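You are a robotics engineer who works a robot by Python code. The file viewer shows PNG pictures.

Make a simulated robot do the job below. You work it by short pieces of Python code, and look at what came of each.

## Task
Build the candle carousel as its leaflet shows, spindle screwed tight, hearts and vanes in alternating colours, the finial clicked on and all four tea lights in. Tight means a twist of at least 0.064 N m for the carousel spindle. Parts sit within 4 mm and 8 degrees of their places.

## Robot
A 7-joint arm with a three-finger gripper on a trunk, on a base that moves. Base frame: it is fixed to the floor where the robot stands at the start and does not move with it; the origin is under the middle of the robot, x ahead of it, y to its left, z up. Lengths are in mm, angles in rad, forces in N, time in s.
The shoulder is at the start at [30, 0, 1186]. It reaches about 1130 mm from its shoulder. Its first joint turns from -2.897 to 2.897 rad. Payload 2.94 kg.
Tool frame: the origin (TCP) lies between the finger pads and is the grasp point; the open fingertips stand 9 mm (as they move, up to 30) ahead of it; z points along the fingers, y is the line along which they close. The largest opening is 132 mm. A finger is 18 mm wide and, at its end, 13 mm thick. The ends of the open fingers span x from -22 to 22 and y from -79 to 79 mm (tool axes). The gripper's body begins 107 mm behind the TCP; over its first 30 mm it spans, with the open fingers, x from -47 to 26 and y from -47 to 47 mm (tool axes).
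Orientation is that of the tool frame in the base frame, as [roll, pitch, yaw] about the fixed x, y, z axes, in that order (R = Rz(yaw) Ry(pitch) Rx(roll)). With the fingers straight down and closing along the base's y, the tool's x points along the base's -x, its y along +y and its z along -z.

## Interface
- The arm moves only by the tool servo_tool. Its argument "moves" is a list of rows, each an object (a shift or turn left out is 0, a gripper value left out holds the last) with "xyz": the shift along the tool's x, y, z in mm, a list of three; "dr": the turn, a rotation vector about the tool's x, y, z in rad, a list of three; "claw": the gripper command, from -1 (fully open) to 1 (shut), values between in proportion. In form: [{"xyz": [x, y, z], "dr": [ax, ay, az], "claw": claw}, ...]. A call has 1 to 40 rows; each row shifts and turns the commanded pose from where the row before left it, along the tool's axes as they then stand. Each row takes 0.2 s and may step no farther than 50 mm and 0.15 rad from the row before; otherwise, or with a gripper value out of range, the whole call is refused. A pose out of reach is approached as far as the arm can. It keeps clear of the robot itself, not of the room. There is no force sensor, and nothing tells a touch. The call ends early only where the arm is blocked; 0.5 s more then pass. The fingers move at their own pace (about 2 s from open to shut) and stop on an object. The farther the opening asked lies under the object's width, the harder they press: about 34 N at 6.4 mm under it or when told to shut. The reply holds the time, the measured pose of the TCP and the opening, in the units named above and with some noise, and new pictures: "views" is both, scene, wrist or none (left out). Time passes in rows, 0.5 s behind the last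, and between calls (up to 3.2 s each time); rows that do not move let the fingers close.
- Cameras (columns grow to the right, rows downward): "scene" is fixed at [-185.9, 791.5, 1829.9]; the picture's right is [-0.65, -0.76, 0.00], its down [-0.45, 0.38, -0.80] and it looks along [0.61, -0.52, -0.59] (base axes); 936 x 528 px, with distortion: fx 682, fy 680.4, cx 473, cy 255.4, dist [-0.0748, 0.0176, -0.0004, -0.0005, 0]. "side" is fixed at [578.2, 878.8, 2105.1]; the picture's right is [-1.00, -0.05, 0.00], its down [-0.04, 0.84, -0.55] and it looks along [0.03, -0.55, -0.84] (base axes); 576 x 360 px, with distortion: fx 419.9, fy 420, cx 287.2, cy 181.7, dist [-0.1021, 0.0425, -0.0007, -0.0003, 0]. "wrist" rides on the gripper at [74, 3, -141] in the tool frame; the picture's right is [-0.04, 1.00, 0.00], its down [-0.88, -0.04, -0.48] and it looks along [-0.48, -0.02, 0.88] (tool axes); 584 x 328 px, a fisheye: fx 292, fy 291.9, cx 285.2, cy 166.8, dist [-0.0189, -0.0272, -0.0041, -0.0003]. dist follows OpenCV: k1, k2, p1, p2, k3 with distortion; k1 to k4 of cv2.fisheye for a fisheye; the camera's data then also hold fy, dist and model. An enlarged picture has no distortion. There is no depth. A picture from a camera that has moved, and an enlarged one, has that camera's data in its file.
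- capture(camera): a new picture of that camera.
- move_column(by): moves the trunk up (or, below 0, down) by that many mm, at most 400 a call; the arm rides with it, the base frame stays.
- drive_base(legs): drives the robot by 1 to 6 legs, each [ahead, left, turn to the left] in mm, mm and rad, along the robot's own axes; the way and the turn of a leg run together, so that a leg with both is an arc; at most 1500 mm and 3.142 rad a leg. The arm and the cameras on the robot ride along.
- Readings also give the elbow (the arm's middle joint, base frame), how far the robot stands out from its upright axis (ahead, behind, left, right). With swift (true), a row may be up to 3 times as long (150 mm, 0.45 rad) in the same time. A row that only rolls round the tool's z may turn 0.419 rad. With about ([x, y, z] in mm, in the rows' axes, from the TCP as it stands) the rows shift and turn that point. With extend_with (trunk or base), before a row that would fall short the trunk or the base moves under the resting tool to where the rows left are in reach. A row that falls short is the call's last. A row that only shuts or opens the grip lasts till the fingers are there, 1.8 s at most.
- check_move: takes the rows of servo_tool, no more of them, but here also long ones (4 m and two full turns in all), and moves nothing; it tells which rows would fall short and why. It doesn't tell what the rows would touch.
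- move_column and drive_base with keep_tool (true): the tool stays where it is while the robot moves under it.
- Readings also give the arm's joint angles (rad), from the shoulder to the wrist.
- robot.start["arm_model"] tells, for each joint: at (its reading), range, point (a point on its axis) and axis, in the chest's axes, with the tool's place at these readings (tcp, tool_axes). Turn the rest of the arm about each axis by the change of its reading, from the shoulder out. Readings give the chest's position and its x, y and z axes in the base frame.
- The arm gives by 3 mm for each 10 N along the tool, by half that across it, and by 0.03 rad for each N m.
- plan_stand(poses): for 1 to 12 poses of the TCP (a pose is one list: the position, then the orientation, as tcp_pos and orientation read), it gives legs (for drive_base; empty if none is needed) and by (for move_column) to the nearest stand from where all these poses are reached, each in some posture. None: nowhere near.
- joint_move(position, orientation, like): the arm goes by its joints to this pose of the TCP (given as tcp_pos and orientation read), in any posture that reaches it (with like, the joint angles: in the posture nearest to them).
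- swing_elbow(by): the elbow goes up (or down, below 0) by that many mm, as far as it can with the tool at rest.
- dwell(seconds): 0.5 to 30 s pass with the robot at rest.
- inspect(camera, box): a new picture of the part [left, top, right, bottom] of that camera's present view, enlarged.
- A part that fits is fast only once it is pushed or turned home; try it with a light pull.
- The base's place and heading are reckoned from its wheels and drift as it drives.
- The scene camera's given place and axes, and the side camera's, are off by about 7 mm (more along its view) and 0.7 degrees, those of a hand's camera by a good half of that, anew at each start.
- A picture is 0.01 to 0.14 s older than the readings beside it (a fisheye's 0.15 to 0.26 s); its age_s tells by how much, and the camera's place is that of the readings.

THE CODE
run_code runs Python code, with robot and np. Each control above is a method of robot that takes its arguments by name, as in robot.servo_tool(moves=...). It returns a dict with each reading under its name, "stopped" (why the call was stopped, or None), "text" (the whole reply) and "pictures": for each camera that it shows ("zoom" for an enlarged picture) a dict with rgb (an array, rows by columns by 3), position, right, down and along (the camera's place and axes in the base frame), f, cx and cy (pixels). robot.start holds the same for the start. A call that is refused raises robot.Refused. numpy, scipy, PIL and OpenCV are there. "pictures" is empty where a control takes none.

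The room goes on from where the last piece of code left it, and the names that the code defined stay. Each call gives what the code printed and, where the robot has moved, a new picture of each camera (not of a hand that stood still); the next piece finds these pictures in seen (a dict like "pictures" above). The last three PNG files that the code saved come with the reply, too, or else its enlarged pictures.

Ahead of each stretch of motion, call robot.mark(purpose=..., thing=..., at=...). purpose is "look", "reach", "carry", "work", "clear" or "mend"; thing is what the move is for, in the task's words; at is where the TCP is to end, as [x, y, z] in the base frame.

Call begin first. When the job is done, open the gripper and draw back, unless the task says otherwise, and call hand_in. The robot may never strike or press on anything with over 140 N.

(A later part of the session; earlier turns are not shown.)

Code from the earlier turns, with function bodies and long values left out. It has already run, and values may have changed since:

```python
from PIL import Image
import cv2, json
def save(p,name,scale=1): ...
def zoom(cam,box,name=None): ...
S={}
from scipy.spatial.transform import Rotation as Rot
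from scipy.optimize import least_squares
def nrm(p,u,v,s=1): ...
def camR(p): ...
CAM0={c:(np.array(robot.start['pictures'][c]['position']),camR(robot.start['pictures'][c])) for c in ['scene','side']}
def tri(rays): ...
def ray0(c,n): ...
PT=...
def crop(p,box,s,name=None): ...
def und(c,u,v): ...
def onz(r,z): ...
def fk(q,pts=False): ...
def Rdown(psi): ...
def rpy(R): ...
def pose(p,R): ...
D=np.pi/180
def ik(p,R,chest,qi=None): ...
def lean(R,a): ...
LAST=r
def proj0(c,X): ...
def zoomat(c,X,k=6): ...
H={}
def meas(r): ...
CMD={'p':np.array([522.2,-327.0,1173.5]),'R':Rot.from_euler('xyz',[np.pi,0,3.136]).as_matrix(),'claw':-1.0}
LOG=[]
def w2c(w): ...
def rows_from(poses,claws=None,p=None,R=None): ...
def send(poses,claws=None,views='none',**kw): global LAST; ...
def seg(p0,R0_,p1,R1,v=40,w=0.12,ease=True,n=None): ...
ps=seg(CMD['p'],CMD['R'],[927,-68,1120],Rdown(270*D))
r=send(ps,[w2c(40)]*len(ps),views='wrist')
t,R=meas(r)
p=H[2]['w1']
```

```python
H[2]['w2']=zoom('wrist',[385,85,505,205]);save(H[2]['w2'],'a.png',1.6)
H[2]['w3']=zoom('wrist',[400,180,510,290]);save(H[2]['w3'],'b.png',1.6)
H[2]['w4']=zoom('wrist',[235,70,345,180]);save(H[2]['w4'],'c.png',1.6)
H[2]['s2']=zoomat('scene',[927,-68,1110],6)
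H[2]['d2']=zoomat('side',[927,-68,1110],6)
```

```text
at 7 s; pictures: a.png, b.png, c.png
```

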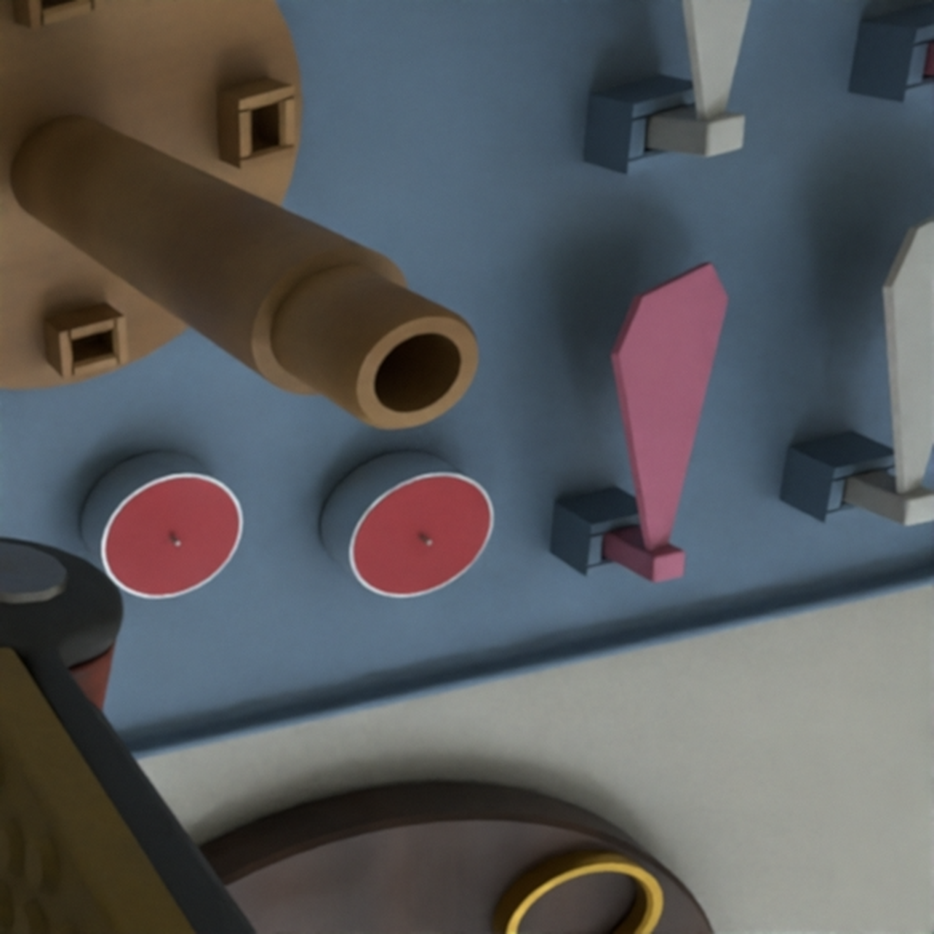

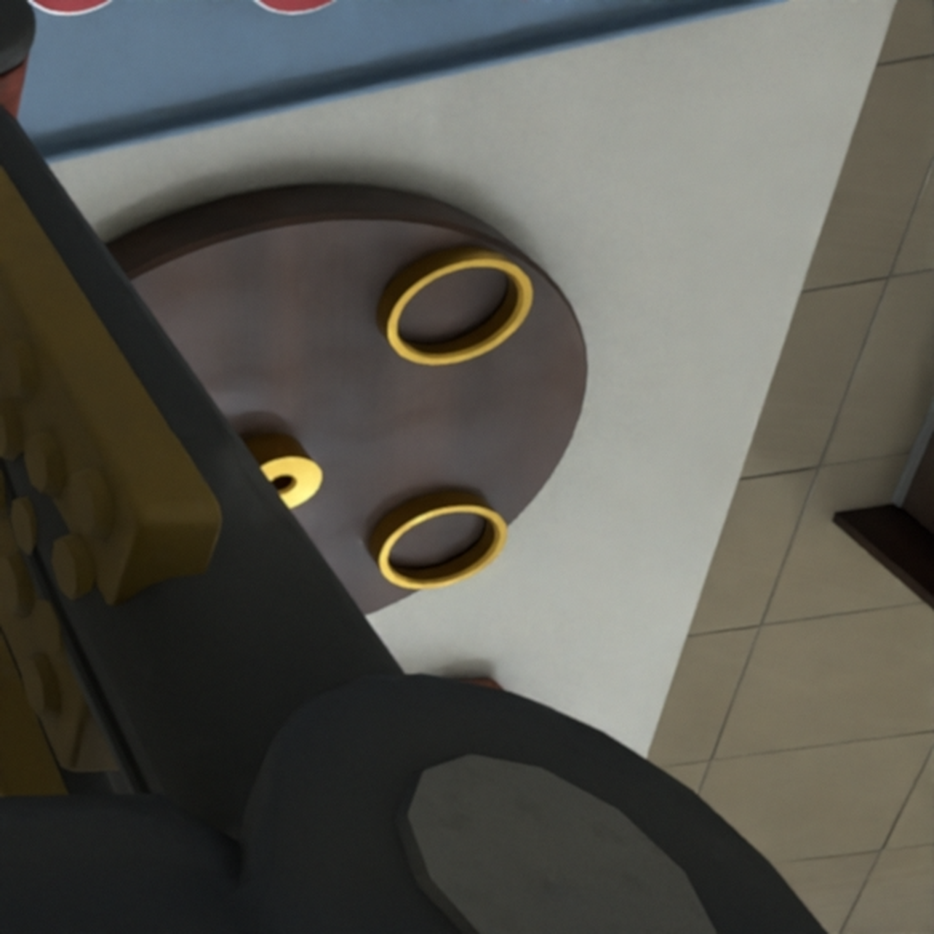

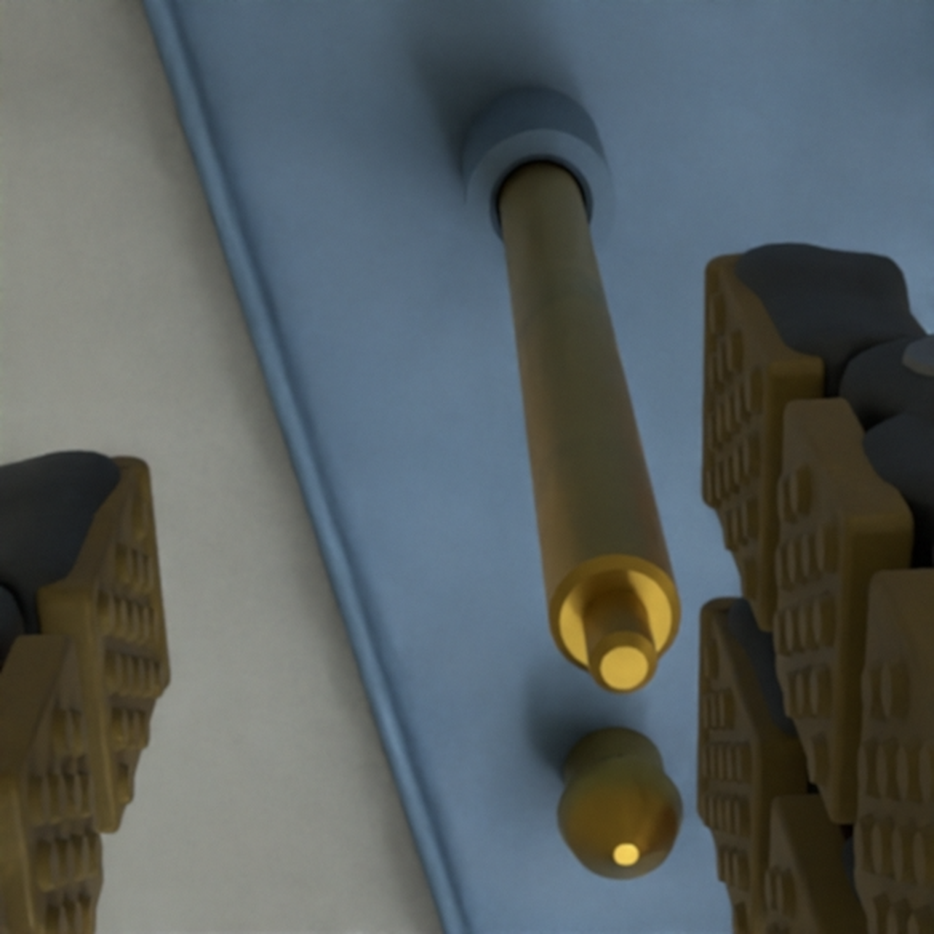

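```python
MP=np.array([74.4,2.8,-140.7]);MR=Rot.from_rotvec(np.array([-382.6,-399.7,1578.1])/1000).as_matrix()
def handpose(w):
    Rc=camR(w);R=Rc@MR.T;return w['position']-R@MP,R
for i in H: H[i]['T']=handpose(H[i]['w1'])
OBS=[]
def ob(name,cam,pic,u,v,s=1,i=None,sig=1.0):
    OBS.append((name,cam,i,nrm(pic,u,v,s),sig/pic['f']))
for k,(a,b) in PT.items():
    OBS.append((k,'scene',None,a,1.3/4000));OBS.append((k,'side',None,b,1.0/2450))
def blade(n,cam,pic,pts,s=1,i=None):
    for c,q in zip(['c1','t1','t2','c2'],pts):
        if q: ob(n+c,cam,pic,*q,s,i,sig=2.0 if cam=='scene' else 1.5)
blade('F4','scene',S['s5'],[(700,231),(724,230),(775,272),(777,296)]);blade('B4','scene',S['s5'],[(567,183),(592,183),(641,224),(642,248)])
blade('B3','scene',S['s5'],[(428,308),(456,308),(505,351),(506,377)]);blade('F3','scene',S['s5'],[(566,360),(594,360),(644,404),(645,430)])
blade('B2','scene',S['s4'],[(544,27),(574,27),(625,72),(625,100)]);blade('F2','scene',S['s4'],[(685,84),(715,84),(767,131),(768,159)])
blade('B1','scene',S['s4'],[(377,179),(410,178),(461,226),(461,255)]);blade('F1','scene',S['s4'],[(521,241),(555,241),(608,290),(607,321)])
blade('F4','side',S['d6'],[(487,128),(499,112),(557,122),(577,146)],1.6);blade('B4','side',S['d6'],[(342,147),(354,131),(412,141),(434,166)],1.6)
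blade('B3','side',S['d6'],[(386,344),(399,327),(459,337),(481,363)],1.6);blade('F3','side',S['d6'],[(538,325),(549,308),(609,317),(631,343)],1.6)
blade('B2','side',S['d5'],[(338,84),(351,64),(413,74),(437,101)],1.6);blade('F2','side',S['d5'],[(497,60),(510,41),(572,52),(594,78)],1.6)
blade('B1','side',S['d5'],[(392,318),(406,297),(468,307),(493,334)],1.6);blade('F1','side',S['d5'],[(556,291),(570,272),(632,281),(656,308)],1.6)
w=H[0]['w1']
blade('F4','wrist',w,[(208,256),(166,239),(148,160),(178,125)],1.6,0);blade('B4','wrist',w,[(263,413),(225,399),(208,323),(238,293)],1.6,0)
blade('F3','wrist',w,[(573,162),(527,146),(510,64),(544,27)],1.6,0);blade('B3','wrist',w,[(610,332),(567,315),(550,237),(583,204)],1.6,0)
ob('tD','wrist',w,291,489,1.6,0);ob('tC','wrist',w,603,738,1.6,0)
w=H[1]['w1']
blade('B3','wrist',w,[(428,210),(412,179),(440,123),(471,122)],1.8,1);blade('B2','wrist',w,[(647,341),(633,313),(659,262),(688,261)],1.8,1)
blade('F2','wrist',w,[(733,214),(717,184),(744,128),(775,128)],1.8,1);blade('F1','wrist',w,[(930,346),(917,317),(942,266),(970,265)],1.8,1)
for n,q in dict(tD=(138,152),rot=(621,735),sp=(422,957),finial=(568,787),hub=(682,729),k3=(617,492),k1=(531,616),k2=(640,591),k4=(504,520)).items(): ob(n,'wrist',w,*q,1.8,1,0.8)
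w=H[2]['w1']
for n,q in dict(k4=(848,202),k1=(755,337)).items(): ob(n,'wrist',w,*q,1.8,2)
ob('k4','scene',S['s1'],680,218,sig=1.5)
w=H[2]['w2']
for n,q in dict(rot=(417,372),tA=(177,542),tB=(428,541),k3=(268,130),k2=(94,347)).items(): ob(n,'wrist',w,*q,1.6,2,1.5)
blade('B1','wrist',w,[(613,357),(638,296),(709,263),(728,297)],1.6,2)
w=H[2]['w3']
for n,q in dict(boss=(283,483),r2=(459,311),r3=(443,546)).items(): ob(n,'wrist',w,*q,1.6,2,1.5)
w=H[2]['w4']
for n,q in dict(sp=(624,667),finial=(626,854)).items(): ob(n,'wrist',w,*q,1.6,2,1.0)
def screws(i,cam,pts,s=1,key=None):
    for n,q in pts.items(): ob('@'+n,cam,H[i][key or cam],*q,s,i,0.8)
screws(0,'scene',dict(A=(399,142),B=(463,164),C=(385,229),D=(447,252)));screws(0,'side',dict(A=(394,33),B=(497,36),C=(387,140),D=(488,143)),1.6)
screws(1,'scene',dict(A=(439,157),B=(516,159),C=(434,241),D=(509,243),E=(421,116)));screws(1,'side',dict(A=(460,190),B=(528,152),C=(466,276),D=(531,238),E=(396,148)),1.6)
screws(2,'scene',dict(A=(494,124),B=(543,108),C=(496,195),D=(544,179),E=(450,99)));screws(2,'side',dict(E=(417,119)),1.6)
CAL={'scene':CAM0['scene'],'side':CAM0['side'],'mount':(MP.copy(),MR.copy())};XP={}
def campose(cam,T=None,C=None):
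    C=C or CAL
    if cam=='wrist': return T[0]+T[1]@C['mount'][0],T[1]@C['mount'][1]
    return C[cam]
def BA(sp=0.3,sr=0.0006,verbose=True):
    names=sorted({o[0] for o in OBS});stops=sorted({o[2] for o in OBS if o[2] is not None})
    for n in names:
        if n not in XP:
            rays=[]
            for o in OBS:
                if o[0]!=n: continue
                T=H[o[2]]['T'] if o[2] is not None else None
                c,R=campose(o[1],T);d=R@np.r_[o[3],1]
                if n[0]=='@': c,d=T[1].T@(c-T[0]),T[1].T@d
                rays.append((c,d))
            XP[n]=tri(rays)[0]
    ni={n:k for k,n in enumerate(names)};si={s:k for k,s in enumerate(stops)};ns=len(stops)
    def unpack(x):
        C={}
        for k,(c,b) in enumerate([('scene',CAM0['scene']),('side',CAM0['side']),('mount',(MP,MR))]):
            C[c]=(b[0]+x[6*k:6*k+3],Rot.from_rotvec(x[6*k+3:6*k+6]/1000).as_matrix()@b[1])
        Ts={s:(H[s]['T'][0]+x[18+6*k:21+6*k],Rot.from_rotvec(x[21+6*k:24+6*k]/1000).as_matrix()@H[s]['T'][1]) for s,k in si.items()}
        return C,Ts,x[18+6*ns:].reshape(-1,3)
    def f(x):
        C,Ts,X=unpack(x);res=[]
        for n,cam,i,m,sg in OBS:
            T=Ts.get(i);P=X[ni[n]]
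            if n[0]=='@': P=T[0]+T[1]@P
            c,R=campose(cam,T,C);v=R.T@(P-c);res.append((v[:2]/v[2]-m)/sg)
        pr=np.r_[x[:3]/10,x[3:6]/12,x[6:9]/10,x[9:12]/12,x[12:15]/4,x[15:18]/7,(x[18:18+6*ns].reshape(-1,6)/np.array([sp]*3+[sr*1000]*3)).ravel()]
        ex=[]
        for g in [['r1','r2','r3','r4'],['tA','tB','tC','tD']]:
            zz=np.array([X[ni[n]][2] for n in g]);ex+=list((zz-zz.mean())/0.2)
        A,B,Cc,Dd=[X[ni['@'+n]] for n in 'ABCD']
        ex+=[(A[0]+B[0])/.3,(Cc[0]+Dd[0])/.3,(A[0]-Cc[0])/.2,(A[1]-B[1])/.2,(Cc[1]-Dd[1])/.2,(A[1]-Cc[1])/.2,(A[2]-B[2])/.2,(Cc[2]-Dd[2])/.2] if SYM else []
        return np.r_[np.ravel(res),pr,ex]
    x0=np.r_[np.zeros(18+6*ns),np.ravel([XP[n] for n in names])]
    s=least_squares(f,x0,loss='soft_l1',f_scale=1.5,x_scale='jac')
    C,Ts,X=unpack(s.x);CAL.update(C)
    for n in names: XP[n]=X[ni[n]]
    for k in Ts: H[k]['Tf']=Ts[k]
    res=s.fun[:2*len(OBS)].reshape(-1,2);cov=np.linalg.inv(s.jac.T@s.jac);sd=np.sqrt(np.diag(cov))
    if verbose:
        print('rms',np.sqrt((res**2).mean()));print(s.x[:18+6*ns].reshape(-1,6));print('sd',sd[:18].reshape(-1,6))
        for o,e in zip(OBS,res):
            if np.abs(e).max()>2.2: print('  out',o[:3],e)
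        for n in names:
            if n[0] not in 'FB': print(n,XP[n],sd[18+6*ns+3*ni[n]:][:3])
SYM=False
BA()
```

```text
rms 0.46195000332573116
[[  6.84  -3.14   4.58   3.19  -6.05  -4.45]
 [  2.2  -10.11  -3.46   4.31   3.95  -9.15]
 [ -9.76   1.89   0.18  -1.12  -1.37   1.29]
 [  0.05  -0.03   0.69   0.48  -0.12   0.18]
 [ -0.09   0.02  -0.18  -0.16  -0.05  -0.03]
 [  0.03   0.03  -0.24  -0.05  -0.29  -0.17]]
sd [[3.97 3.93 4.3  1.35 1.62 3.15]
 [3.39 3.46 4.57 1.4  1.81 3.14]
 [1.41 1.47 3.6  2.37 2.22 3.18]]
  out ('k3', 'wrist', 1) [1.19 2.61]
  out ('k4', 'wrist', 1) [0.01 2.57]
@A [ -16.83   47.26 -165.99] [1.13 1.13 3.61]
@B [  17.12   47.4  -166.08] [1.15 1.15 3.62]
@C [ -16.69   47.32 -126.06] [1.09 1.12 3.64]
@D [  17.05   47.41 -126.1 ] [1.12 1.14 3.64]
@E [ -25.37   21.05 -174.39] [1.14 1.28 3.62]
boss [632.97 258.63 919.69] [0.98 1.09 4.13]
finial [896.95  59.57 922.34] [1.28 1.09 4.08]
hub [818.95  78.24 916.84] [1.17 0.98 4.13]
k1 [826.08 -45.15 909.75] [1.14 0.99 4.12]
k2 [772.88 -11.9  910.34] [0.96 0.82 4.1 ]
k3 [740.64 -64.95 911.03] [0.92 0.86 4.11]
k4 [793.56 -98.01 910.17] [1.14 1.02 4.15]
r1 [708.65 215.35 914.24] [1.04 1.05 4.12]
r2 [589.16 183.04 914.27] [0.79 0.89 4.12]
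r3 [557.06 302.55 914.24] [1.06 1.21 4.12]
r4 [676.65 334.68 914.26] [1.25 1.34 4.12]
rot [ 783.21  -54.83 1053.44] [0.95 0.87 3.84]
sp [ 909.07  -47.91 1080.28] [1.32 1.18 3.81]
tA [742.6   43.34 913.52] [0.87 0.77 4.08]
tB [674.18  45.93 913.54] [0.71 0.66 4.08]
tC [ 898.33 -222.01  913.59] [1.59 1.48 4.08]
tD [ 770.62 -337.44  913.48] [1.47 1.61 4.09]
at 7 s; pictures: none, as the robot has not moved
```

```python
SYM=True
def ray(cam,pic,u,v,s=1,T=None):
    c,R=campose(cam,T);d=R@np.r_[nrm(pic,u,v,s),1];return c,d/np.linalg.norm(d)
def totool(r,T): return T[1].T@(r[0]-T[0]),T[1].T@r[1]
def onpl(r,ax,val): o,d=r;return o+d*(val-o[ax])/d[ax]
BA(verbose=False)
T=H[0]['Tf']
for q in [(503,422),(536,432)]: print('thumb open',onpl(totool(ray('scene',H[0]['scene'],*q),T),1,-66.2))
print('thumb open side',onpl(totool(ray('side',H[0]['side'],428,257,1.6),T),1,-66.2))
for q in [(351,499),(405,501),(423,502),(477,504)]: print('finger',onpl(totool(ray('side',H[0]['side'],*q,1.6),T),1,77))
T=H[2]['Tf']
for q,x in [((148,459),9),((170,680),-9),((706,262),22),((703,500),4),((700,606),-4),((698,815),-22)]: print('w4',onpl(totool(ray('wrist',H[2]['w4'],*q,1.6,T),T),0,x))
crop(H[2]['s2'],(330,0,630,420),2.4,'a.png')
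crop(H[2]['d2'],(190,20,390,260),4,'b.png')
```

```text
thumb open [ -9.04 -66.2    3.5 ]
thumb open [  9.73 -66.2    1.68]
thumb open side [  5.14 -66.2    2.81]
finger [-22.36  77.     0.17]
finger [-2.82 77.    0.27]
finger [ 3.7  77.    0.45]
finger [23.23 77.    0.55]
w4 [  9.   -17.25  17.54]
w4 [ -9.   -17.59  19.28]
w4 [22.   21.66 14.85]
w4 [ 4.   22.   17.98]
w4 [-4.   21.83 17.5 ]
w4 [-22.    22.01  18.75]
at 7 s; pictures: a.png, b.png
```

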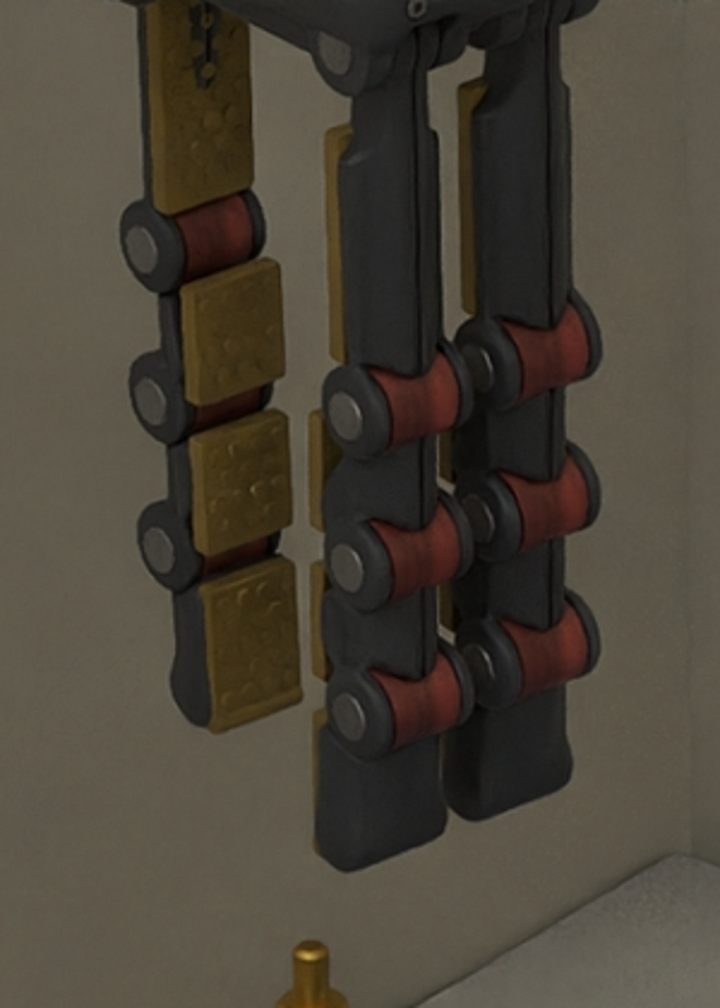

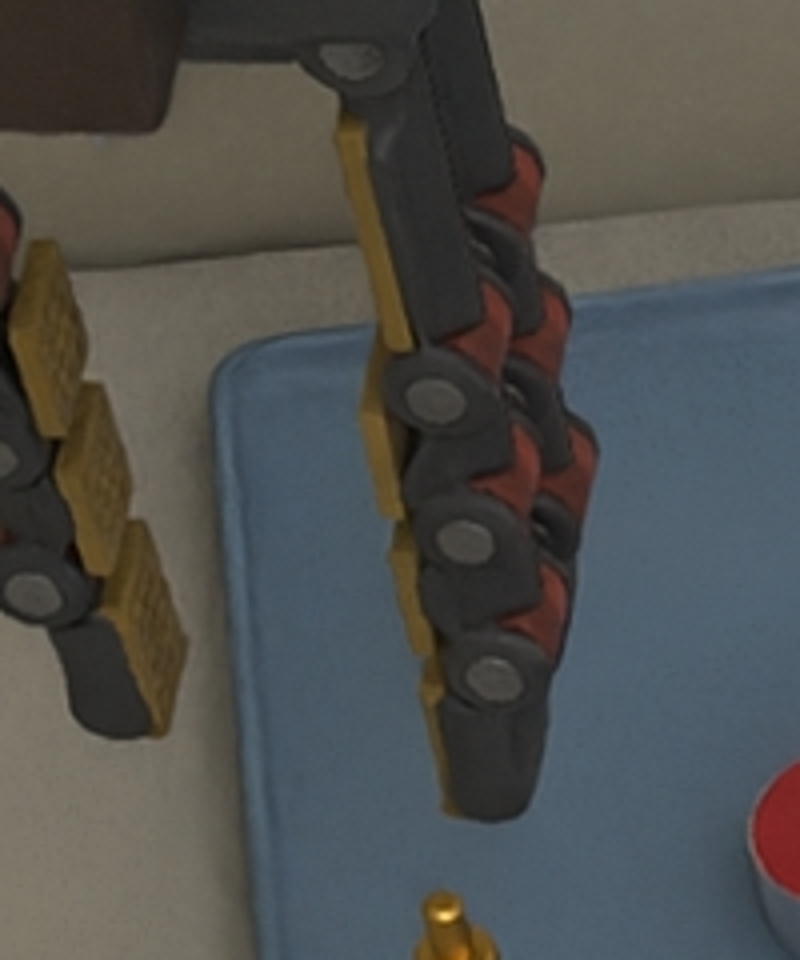

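```python
CONS=[]
def BA(sp=0.3,sr=0.0006,verbose=True,show=None):
    names=sorted({o[0] for o in OBS});stops=sorted({o[2] for o in OBS if o[2] is not None})
    for n in names:
        if n not in XP:
            rays=[]
            for o in OBS:
                if o[0]!=n: continue
                T=H[o[2]]['T'] if o[2] is not None else None
                c,R=campose(o[1],T);d=R@np.r_[o[3],1]
                if n[0]=='@': c,d=T[1].T@(c-T[0]),T[1].T@d
                rays.append((c,d))
            XP[n]=tri(rays)[0]
    ni={n:k for k,n in enumerate(names)};si={s:k for k,s in enumerate(stops)};ns=len(stops)
    pidx=np.array([ni[o[0]] for o in OBS]);sidx=np.array([si.get(o[2],0) for o in OBS]);ist=np.array([o[0][0]=='@' for o in OBS])
    cidx=np.array([['scene','side','wrist'].index(o[1]) for o in OBS]);M=np.array([o[3] for o in OBS]);SG=np.array([o[4] for o in OBS])
    bp=np.array([CAM0['scene'][0],CAM0['side'][0],MP]+[H[s]['T'][0] for s in stops]);bR=np.array([CAM0['scene'][1],CAM0['side'][1],MR]+[H[s]['T'][1] for s in stops])
    def unpack(x):
        y=x[:18+6*ns].reshape(-1,6);return bp+y[:,:3],Rot.from_rotvec(y[:,3:]/1000).as_matrix()@bR,x[18+6*ns:].reshape(-1,3)
    psig=np.r_[[10]*3,[12]*3,[10]*3,[12]*3,[6]*3,[7]*3,([sp]*3+[sr*1000]*3)*ns]
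    def f(x):
        p,R,X=unpack(x);Tp,TR=p[3+sidx],R[3+sidx];P=X[pidx]
        P=np.where(ist[:,None],Tp+np.einsum('nij,nj->ni',TR,P),P)
        w=cidx==2;cp=np.where(w[:,None],Tp+TR@p[2],p[cidx]);cR=np.where(w[:,None,None],TR@R[2],R[cidx])
        v=np.einsum('nji,nj->ni',cR,P-cp);res=(v[:,:2]/v[:,2:]-M)/SG[:,None]
        Xd={n:X[k] for n,k in ni.items()};ex=[]
        for c in CONS: ex+=list(c(Xd))
        return np.r_[res.ravel(),x[:18+6*ns]/psig,ex]
    x0=np.r_[np.zeros(18+6*ns),np.ravel([XP[n] for n in names])]
    s=least_squares(f,x0,x_scale='jac');s=least_squares(f,s.x,loss='soft_l1',f_scale=1.5,x_scale='jac')
    p,R,X=unpack(s.x)
    for k,c in enumerate(['scene','side','mount']): CAL[c]=(p[k],R[k])
    for n in names: XP[n]=X[ni[n]]
    for s_,k in si.items(): H[s_]['Tf']=(p[3+k],R[3+k])
    res=s.fun[:2*len(OBS)].reshape(-1,2);cov=np.linalg.inv(s.jac.T@s.jac);sd=np.sqrt(np.diag(cov))
    if verbose:
        print('rms',np.sqrt((res**2).mean()));print(s.x[:18+6*ns].reshape(-1,6));print('sd',sd[:18].reshape(-1,6))
        ex=s.fun[2*len(OBS)+18+6*ns:];print('cons max',np.abs(ex).max())
        for o,e in zip(OBS,res):
            if np.abs(e).max()>2.2: print('  out',o[:3],e)
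        for n in names:
            if (show is None and n[0] not in 'FB') or (show and n in show): print(n,XP[n],sd[18+6*ns+3*ni[n]:][:3])
def samez(g,s=0.2): return lambda X:(np.array([X[n][2] for n in g])-np.mean([X[n][2] for n in g]))/s
CONS+=[samez(['r1','r2','r3','r4']),samez(['tA','tB','tC','tD']),samez(['F1c1','F2c1','F3c1','F4c1','B1c1','B2c1','B3c1','B4c1'],1.0)]
def c_scr(X):
    A,B,Cc,Dd=[X['@'+n] for n in 'ABCD'];return [(A[0]+B[0])/.3,(Cc[0]+Dd[0])/.3,(A[0]-Cc[0])/.2,(A[1]-B[1])/.2,(Cc[1]-Dd[1])/.2,(A[1]-Cc[1])/.2,(A[2]-B[2])/.2,(Cc[2]-Dd[2])/.2]
CONS.append(c_scr)
def obc(name,cam,pic,org,s,u,v,i=None,sig=1.0): ob(name,cam,pic,(u+.5)/s-.5+org[0],(v+.5)/s-.5+org[1],1,i,sig)
for n,q in dict(T1m=(140,250),T2m=(150,403),T3m=(157,552),G1m=(343,411),G2m=(345,567),G3m=(347,716)).items(): obc('@'+n,'scene',H[2]['s2'],(330,0),2.4,*q,2,0.8)
for n,q in dict(T3m=(31,595),G1m=(436,401),G2m=(465,541),G3m=(494,679)).items(): obc('@'+n,'side',H[2]['d2'],(190,20),4,*q,2,0.6)
for n,q in dict(T1p=(251,646),T2p=(307,547),T3p=(346,481),G1p=(816,533),G2p=(753,451),G3p=(712,397)).items(): ob('@'+n,'wrist',H[2]['w1'],*q,1.8,2,1.0)
for k,z in zip('123',[-55,-32,-8]):
    for a,y,x in [('T',-30,11),('G',30,24)]:
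        XP['@'+a+k+'m']=np.array([-x,y,z],float);XP['@'+a+k+'p']=np.array([x,y,z],float)
def c_pins(X):
    e=[]
    for k in '123':
        Tm,Tp,Gm,Gp=[X['@'+n] for n in ['T'+k+'m','T'+k+'p','G'+k+'m','G'+k+'p']]
        e+=list((Tm*[-1,1,1]-Tp)/.15)+list((Gm*[-1,1,1]-Gp)/.15)+[(Tm[1]+Gm[1])/.6,(Tm[2]-Gm[2])/.3,(Gp[0]-Tp[0]-13)/.5,(Gp[0]-X['@G3p'][0])/.5]
    return e
CONS.append(c_pins)
ob('@o1','scene',H[0]['scene'],503,422,1,0,1.5);ob('@o2','scene',H[0]['scene'],536,432,1,0,1.5);XP['@o1']=np.array([-9,-66,8.]);XP['@o2']=np.array([9,-66,8.])
CONS.append(lambda X:np.r_[(X['@o1']-[-9,-66.2,8.7])/[.7,.3,.7],(X['@o2']-[9,-66.2,8.7])/[.7,.3,.7]])
BA()
T=H[2]['Tf']
for q,x in [((148,459),9),((170,680),-9),((706,262),22),((703,500),4),((700,606),-4),((698,815),-22)]: print('w4',onpl(totool(ray('wrist',H[2]['w4'],*q,1.6,T),T),0,x))
for i in H: print(H[i]['Tf'][0],meas(H[i]['r'])[0])
```

```text
rms 0.4921081821170022
[[ 4.67  0.32  0.91  2.83 -5.39 -4.57]
 [ 2.4  -6.08 -6.63  3.79  4.16 -8.77]
 [-8.15 -0.24  7.19 -1.76 -4.37  0.39]
 [ 0.13 -0.12  0.9   0.44 -0.29  0.1 ]
 [-0.12  0.07 -0.18 -0.07  0.01 -0.05]
 [-0.01  0.05 -0.26 -0.16 -0.27 -0.2 ]]
sd [[1.88 2.01 2.05 1.11 1.16 1.36]
 [2.35 1.71 1.82 1.13 1.44 1.41]
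 [0.38 0.3  0.96 1.7  1.52 1.38]]
cons max 0.8725480170742728
  out ('k3', 'wrist', 1) [1.32 2.79]
  out ('k4', 'wrist', 1) [0.1  2.76]
@A [ -17.01   46.27 -160.1 ] [0.17 0.4  0.89]
@B [  17.03   46.28 -160.12] [0.19 0.42 0.89]
@C [ -16.96   46.28 -119.99] [0.17 0.4  0.88]
@D [  16.98   46.29 -120.  ] [0.19 0.42 0.88]
@E [ -25.49   19.54 -168.35] [0.37 0.6  0.95]
@G1m [-23.2   33.97 -51.86] [0.34 0.28 0.93]
@G1p [ 23.18  33.96 -51.87] [0.34 0.28 0.94]
@G2m [-23.04  33.27 -25.58] [0.34 0.26 0.93]
@G2p [ 23.04  33.28 -25.59] [0.33 0.27 0.94]
@G3m [-23.07  32.66   0.41] [0.34 0.26 0.93]
@G3p [23.04 32.68  0.38] [0.33 0.28 0.94]
@T1m [-10.3  -33.84 -51.69] [0.44 0.36 0.95]
@T1p [ 10.32 -33.86 -51.68] [0.43 0.35 0.96]
@T2m [-10.14 -33.15 -25.43] [0.41 0.34 0.94]
@T2p [ 10.16 -33.17 -25.42] [0.39 0.34 0.96]
@T3m [-10.12 -32.6    0.52] [0.38 0.31 0.95]
@T3p [ 10.09 -32.57   0.51] [0.37 0.32 0.96]
@o1 [ -8.51 -66.22   8.99] [0.63 0.3  0.66]
@o2 [  9.61 -66.3    8.29] [0.75 0.31 0.69]
boss [633.24 259.68 912.26] [0.72 0.71 1.26]
finial [898.53  59.69 914.59] [0.54 0.53 1.21]
hub [820.23  78.36 909.  ] [0.68 0.63 1.23]
k1 [827.48 -45.62 901.82] [0.6  0.55 1.19]
k2 [774.04 -12.22 902.43] [0.57 0.51 1.15]
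k3 [741.74 -65.55 903.08] [0.59 0.59 1.18]
k4 [794.94 -98.7  902.2 ] [0.67 0.6  1.28]
r1 [709.26 216.21 906.73] [0.74 0.7  1.2 ]
r2 [589.32 183.71 906.77] [0.66 0.68 1.19]
r3 [557.02 303.76 906.76] [0.75 0.74 1.19]
r4 [677.11 336.02 906.75] [0.8  0.76 1.2 ]
rot [ 784.52  -55.55 1045.88] [0.42 0.4  1.02]
sp [ 910.92  -48.62 1072.83] [0.38 0.37 1.04]
tA [743.54  43.32 905.75] [0.58 0.55 1.08]
tB [674.85  45.9  905.78] [0.57 0.56 1.08]
tC [ 900.01 -223.12  905.84] [0.82 0.68 1.09]
tD [ 771.81 -339.16  905.72] [0.71 0.68 1.09]
w4 [  9.   -19.72  28.1 ]
w4 [ -9.   -19.94  28.91]
w4 [22.   20.22 26.55]
w4 [ 4.   20.42 28.25]
w4 [-4.   20.2  27.34]
w4 [-22.    20.33  27.92]
[ 520.64 -327.17 1174.26] [ 522.2 -327.5 1174.5]
[ 721.58 -200.21 1150.68] [ 722.8 -199.6 1150.7]
[ 927.22  -67.98 1122.68] [ 927.1  -66.8 1123.1]
at 7 s; pictures: none, as the robot has not moved
```

```python
from scipy.ndimage import map_coordinates, gaussian_filter
from PIL import ImageDraw
def project(cam,pic,X,T=None):
    c,R=campose(cam,T);v=(np.atleast_2d(X)-c)@R
    return v[:,:2]/v[:,2:]*pic['f']+[pic['cx'],pic['cy']]
def box_for(cam,X,T=None,k=6,sq=False):
    c,R=campose(cam,T);v=R.T@(np.array(X,float)-c);p=robot.start['pictures'][cam]
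    K=np.array([[p['f'],0,p['cx']],[0,p['fy'],p['cy']],[0,0,1]])
    if cam=='wrist': u,vv=cv2.fisheye.distortPoints((v[:2]/v[2]).reshape(1,1,2),K,p['dist'])[0,0]
    else: u,vv=cv2.projectPoints(v.reshape(1,3),np.zeros(3),np.zeros(3),K,p['dist'])[0][0,0]
    W,Hh={'scene':(936,528),'side':(576,360),'wrist':(584,328)}[cam]
    w,h=W/k,(W if (sq or cam=='wrist') else Hh)/k;u=np.clip(u,w/2,W-w/2);vv=np.clip(vv,h/2,Hh-h/2)
    return [u-w/2,vv-h/2,u+w/2,vv+h/2]
def look(cam,X,k=6,sq=False):
    T=None
    if cam=='wrist': T=handpose(robot.capture(camera='wrist')['pictures']['wrist'])
    z=zoom(cam,box_for(cam,X,T,k,sq));z['cam']=cam;z['T']=T;return z
def hand(): return handpose(robot.capture(camera='wrist')['pictures']['wrist'])
def PJ(z,X): return project(z['cam'],z,X,z['T'])
def RAY(z,u,v,s=1): return ray(z['cam'],z,u,v,s,z['T'])
def tag(z,cam,T=None): z['cam']=cam;z['T']=T;return z
for k in S: tag(S[k],'scene' if k[0]=='s' else 'side')
for k in ['w1','w2','w3','w4']: tag(H[2][k],'wrist',H[2]['Tf'])
tag(H[1]['w1'],'wrist',H[1]['Tf']);tag(H[0]['w1'],'wrist',H[0]['Tf'])
def circ(c,r,ax=(0,0,1),n=48):
    ax=np.array(ax,float);ax/=np.linalg.norm(ax);u=np.cross(ax,[0,1,0.01]);u/=np.linalg.norm(u);v=np.cross(ax,u);a=np.linspace(0,2*np.pi,n+1)
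    return np.array(c,float)+r*(np.outer(np.cos(a),u)+np.outer(np.sin(a),v))
def view(z,curves=(),ctr=None,half=None,size=700,col=(0,255,0)):
    im=Image.fromarray(z['rgb'])
    if ctr is None: box=(0,0,im.width,im.height)
    else:
        u,v=PJ(z,ctr)[0];c,R=campose(z['cam'],z['T']);h=half*z['f']/(R.T@(np.array(ctr)-c))[2]
        box=(int(u-h),int(v-h),int(u-h)+int(2*h),int(v-h)+int(2*h))
    s=size/(box[2]-box[0]);im=im.crop(box).resize((size,int(round((box[3]-box[1])*s))),Image.BICUBIC);d=ImageDraw.Draw(im)
    for cv in curves:
        q=(PJ(z,cv)-box[:2]+.5)*s-.5
        if len(q)==1: d.ellipse([q[0,0]-2,q[0,1]-2,q[0,0]+2,q[0,1]+2],outline=col)
        else: d.line([tuple(a) for a in q],fill=col,width=1)
    z['vw']=(box,s);return im
def VR(z,u,v):
    box,s=z['vw'];return RAY(z,(u+.5)/s-.5+box[0],(v+.5)/s-.5+box[1])
def mont(ims,name):
    W=sum(i.width for i in ims);Hh=max(i.height for i in ims);m=Image.new('RGB',(W,Hh));x=0
    for i in ims: m.paste(i,(x,0));x+=i.width
    m.save(name)
def vz(z,u,v,xy,s=1):
    o,d=RAY(z,u,v,s);t=np.dot(np.array(xy)-o[:2],d[:2])/np.dot(d[:2],d[:2]);return o+t*d
print('base pin',tri([totool(ray('scene',H[2]['s2'],330+332/2.4,62/2.4),H[2]['Tf']),totool(ray('side',H[2]['d2'],190+352/4,20+60/4),H[2]['Tf'])]))
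hb=tri([RAY(S['s2'],279,385),RAY(S['d1'],186,79,1.6),RAY(H[2]['w4'],545,205,1.6)]);print('holder top',hb)
sh=tri([RAY(S['s2'],269,66),RAY(S['d2'],123,381,1.6),RAY(H[2]['w4'],615,619,1.6)]);print('shoulder',sh)
print('holder bottom',vz(S['s2'],281,443,hb[0][:2]))
ax=sh[0]-hb[0];ax/=np.linalg.norm(ax);print(ax*1000)
cv=[circ(hb[0],6,ax),circ(sh[0],6,ax),circ(XP['sp'],3,ax),circ(hb[0],10.5)]
mont([view(S['s2'],cv,(hb[0]+sh[0])/2,80,700),view(H[2]['w4'],cv,size=700)],'a.png')
b=XP['boss'];cv=[circ(b,4),circ(b,14),circ(b-[0,0,12],14),circ(b-[0,0,13],115),circ(b-[0,0,27],115)]+[circ(XP[r_],rr) for r_ in ['r1','r2','r3','r4'] for rr in (20,23.5)]
view(S['s3'],cv,size=1400).save('b.png')
```

```text
base pin (array([ -23.  ,   34.11, -109.68]), [0.4824381556461545, 0.4824381556462029])
holder top (array([910.84, -48.27, 914.36]), [0.49796289861658627, 0.7089859037126978, 0.7815230362541274])
shoulder (array([ 911.  ,  -48.84, 1062.8 ]), [0.3023533151794981, 0.3271722167312846, 0.09265930070474872])
holder bottom [910.91 -48.18 886.27]
[  1.11  -3.78 999.99]
at 7 s; pictures: a.png, b.png
```

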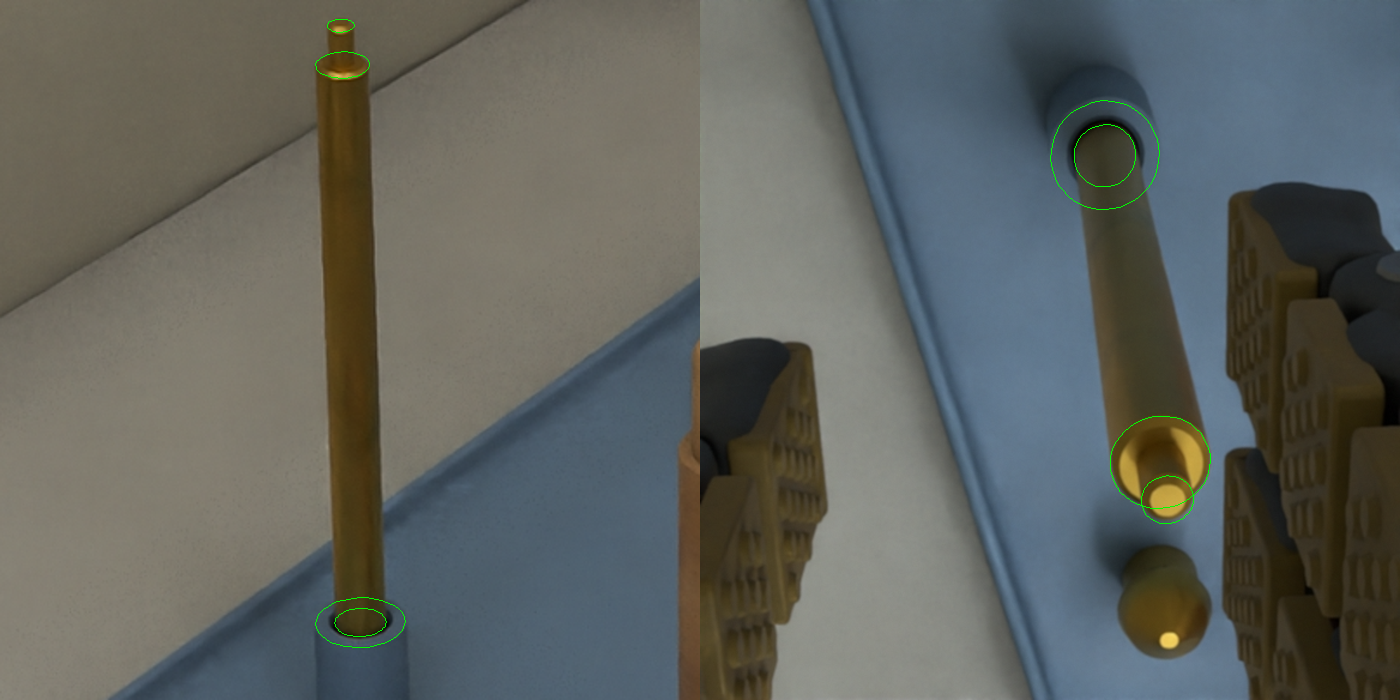

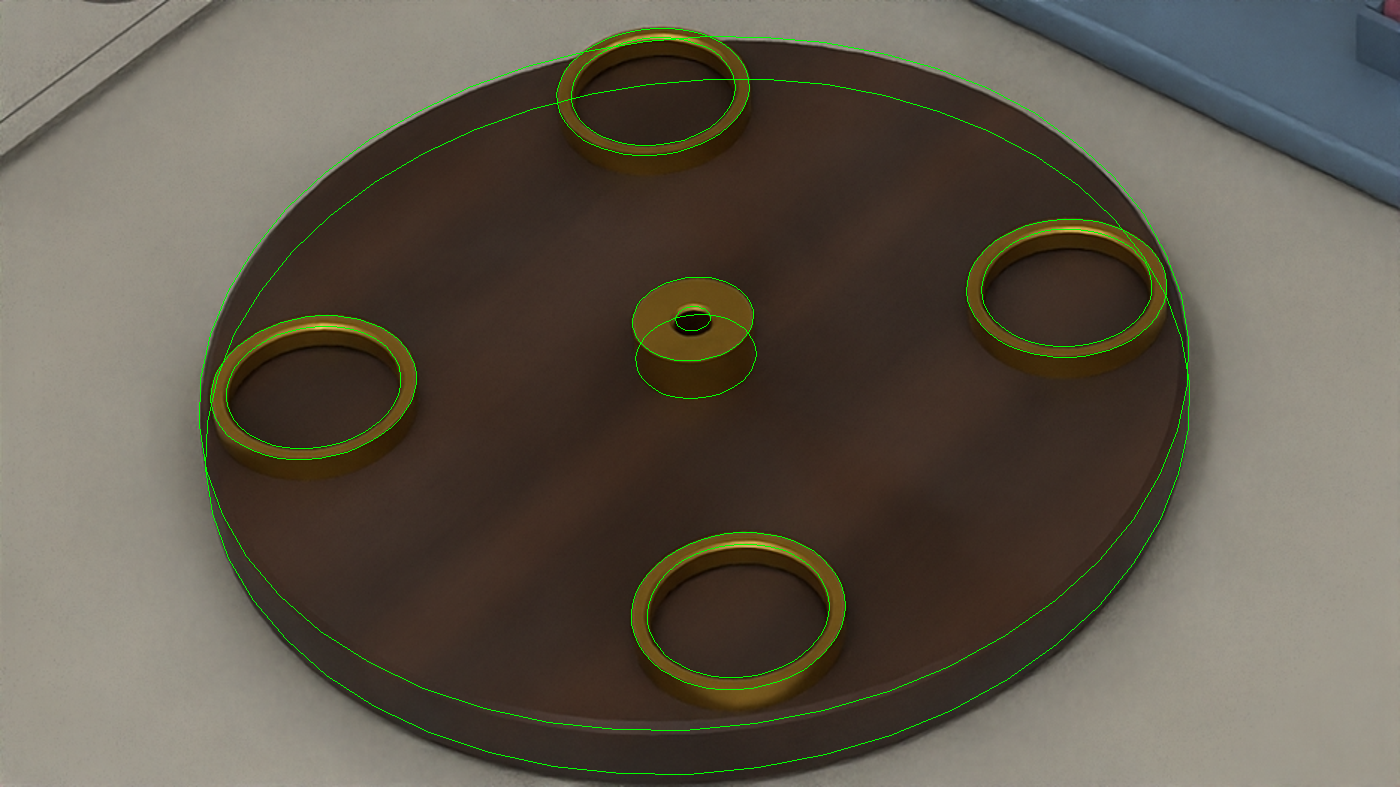

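```python
OFF={'p':np.zeros(3),'R':np.eye(3)}
def upd(verbose=True):
    T=hand();OFF['p']=T[0]-CMD['p'];OFF['R']=T[1]@CMD['R'].T
    if verbose: print('  hand',T[0],'off',OFF['p'],'rot off',1000*Rot.from_matrix(OFF['R']).as_rotvec(),'tilt',1000*T[1][:2,2])
    return T
def toc(p,R): return np.array(p,float)-OFF['p'],OFF['R'].T@R
def path(wps,start=None):
    # wps: (position, rotation, speed in mm per row[, turn per row]) in measured-hand terms
    p,R=(CMD['p'],CMD['R']) if start is None else start;out=[]
    for wp in wps:
        p1,R1=toc(wp[0],wp[1]);out+=seg(p,R,p1,R1,v=wp[2],w=wp[3] if len(wp)>3 else 0.13,ease=wp[2]>20);p,R=p1,R1
    return out
def grip(c,n=1):
    return send([(CMD['p'],CMD['R'])]*n,[c]+[None]*(n-1))
upd()
Rs=Rdown(270*D)
robot.mark(purpose='reach',thing='carousel spindle',at=[911.7,-48.6,1033])
ps=path([([911.7,-48.6,1108],Rs,16),([911.7,-48.6,1033],Rs,25)])
send(ps,[None]*(len(ps)-2)+[w2c(26)]*2);T=upd()
z=look('wrist',[910.9,-48.6,1030],4)
view(z,[circ([911,-48.8,1062.8],6),circ([911,-48.7,1005],6)],size=800).save('a.png')
```

```text
hand [ 927.23  -68.02 1122.94] off [ 0.23 -0.02  2.94] rot off [1.94 0.92 1.92] tilt [-0.92  1.94]
t 9.9 cmd [ 911.47  -48.58 1030.06] err [0.43 2.28 0.74] rot err mrad [ 2.93 -0.68 -6.29] w 25.9 q [ 0.06  0.67  0.25  1.14  0.    1.07 -1.63]  
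  hand [ 909.63  -47.42 1030.59] off [-1.84  1.15  0.54] rot off [ 0.47 -0.02 -3.46] tilt [ 0.93 -1.48]
at 10 s; pictures: scene, wrist, side, a.png
```

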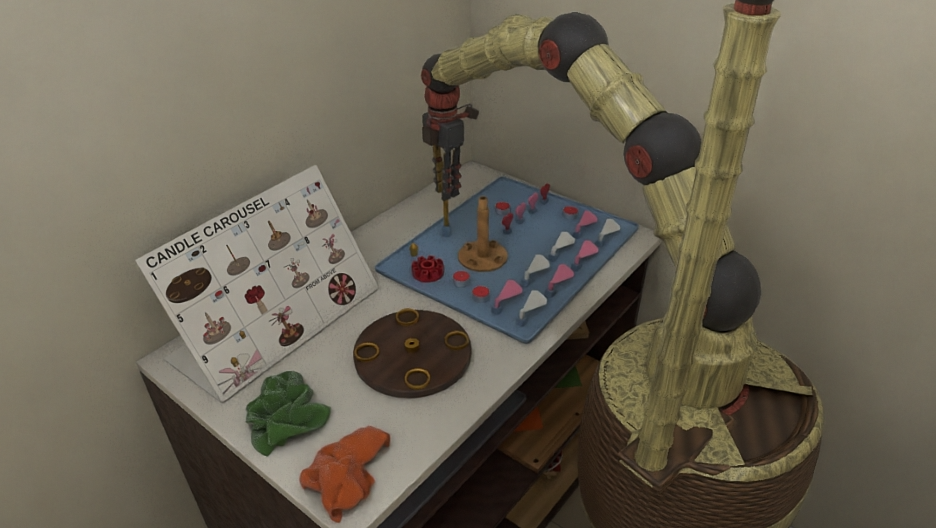

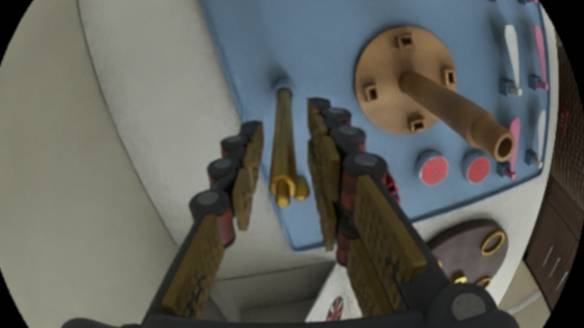

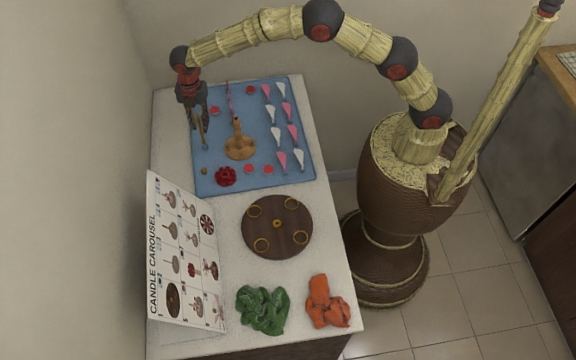

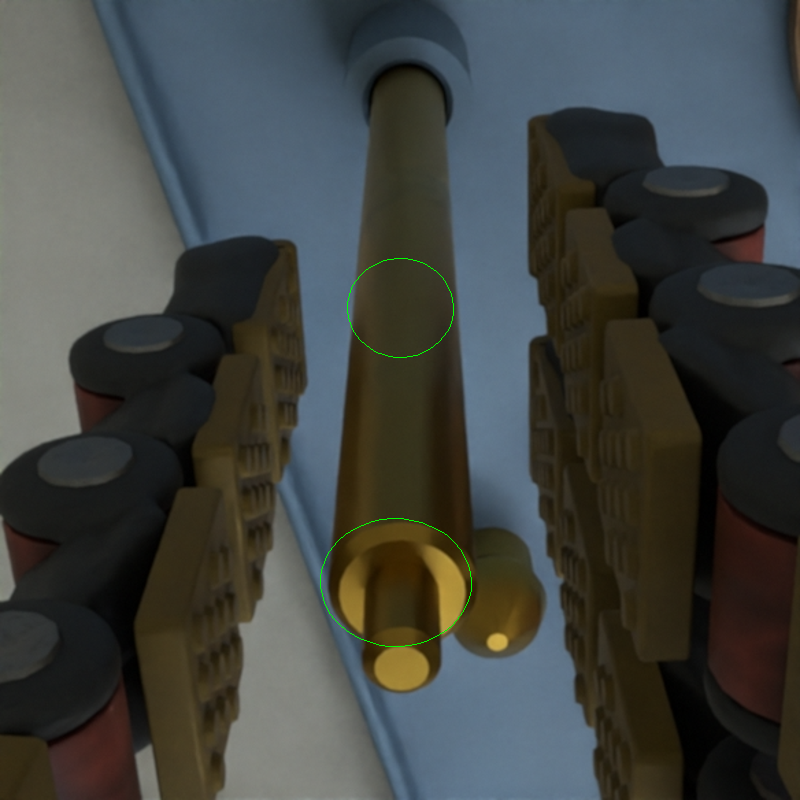

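```python
def addstop():
    i=max(H)+1;H[i]=dict(T=hand(),r=LAST);return i
def obv(name,z,u,v,i,sig=1.0):
    box,s=z['vw'];ob(name,z['cam'],z,(u+.5)/s-.5+box[0],(v+.5)/s-.5+box[1],1,i,sig)
i=addstop();obv('sp',z,402,668,i);obv('finial',z,497,641,i)
H[i]['w2']=look('wrist',XP['tA'],3);H[i]['w3']=look('wrist',XP['k1'],4)
p1=CMD['p']+[1.3,-1.0,0]
send([(p1,CMD['R'])],[1.0]);grip(1.0,3);T=upd()
z=look('wrist',[910.9,-48.6,1030],4);z2=look('scene',[910.9,-48.6,1000],4.5)
mont([view(z,[circ([911,-48.8,1062.8],6),circ([911,-48.7,1005],6)],size=700),view(z2,[circ([911,-48.8,1062.8],6),circ([910.9,-48.3,914.4],6)],[910.9,-48.6,1000],75,700)],'a.png')
mont([view(H[i]['w2'],[XP[n] for n in ['tA','tB','rot','k2']],size=800),view(H[i]['w3'],[XP[n] for n in ['k1','k2','k3','k4']],size=800)],'b.png')
```

```text
t 10.7 cmd [ 912.77  -49.58 1030.06] err [0.13 1.48 0.24] rot err mrad [ 2.95  1.32 -6.29] w 10.3 q [ 0.06  0.68  0.25  1.13  0.    1.08 -1.63]  
t 11.4 cmd [ 912.77  -49.58 1030.06] err [0.13 1.58 0.24] rot err mrad [ 2.95  1.32 -6.29] w 10.2 q [ 0.06  0.68  0.25  1.13  0.    1.08 -1.63]  
  hand [ 912.    -48.33 1031.14] off [-0.77  1.25  1.08] rot off [-0.28 -0.24 -4.03] tilt [ 1.15 -2.22]
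at 11 s; pictures: scene, wrist, side, a.png, b.png
```

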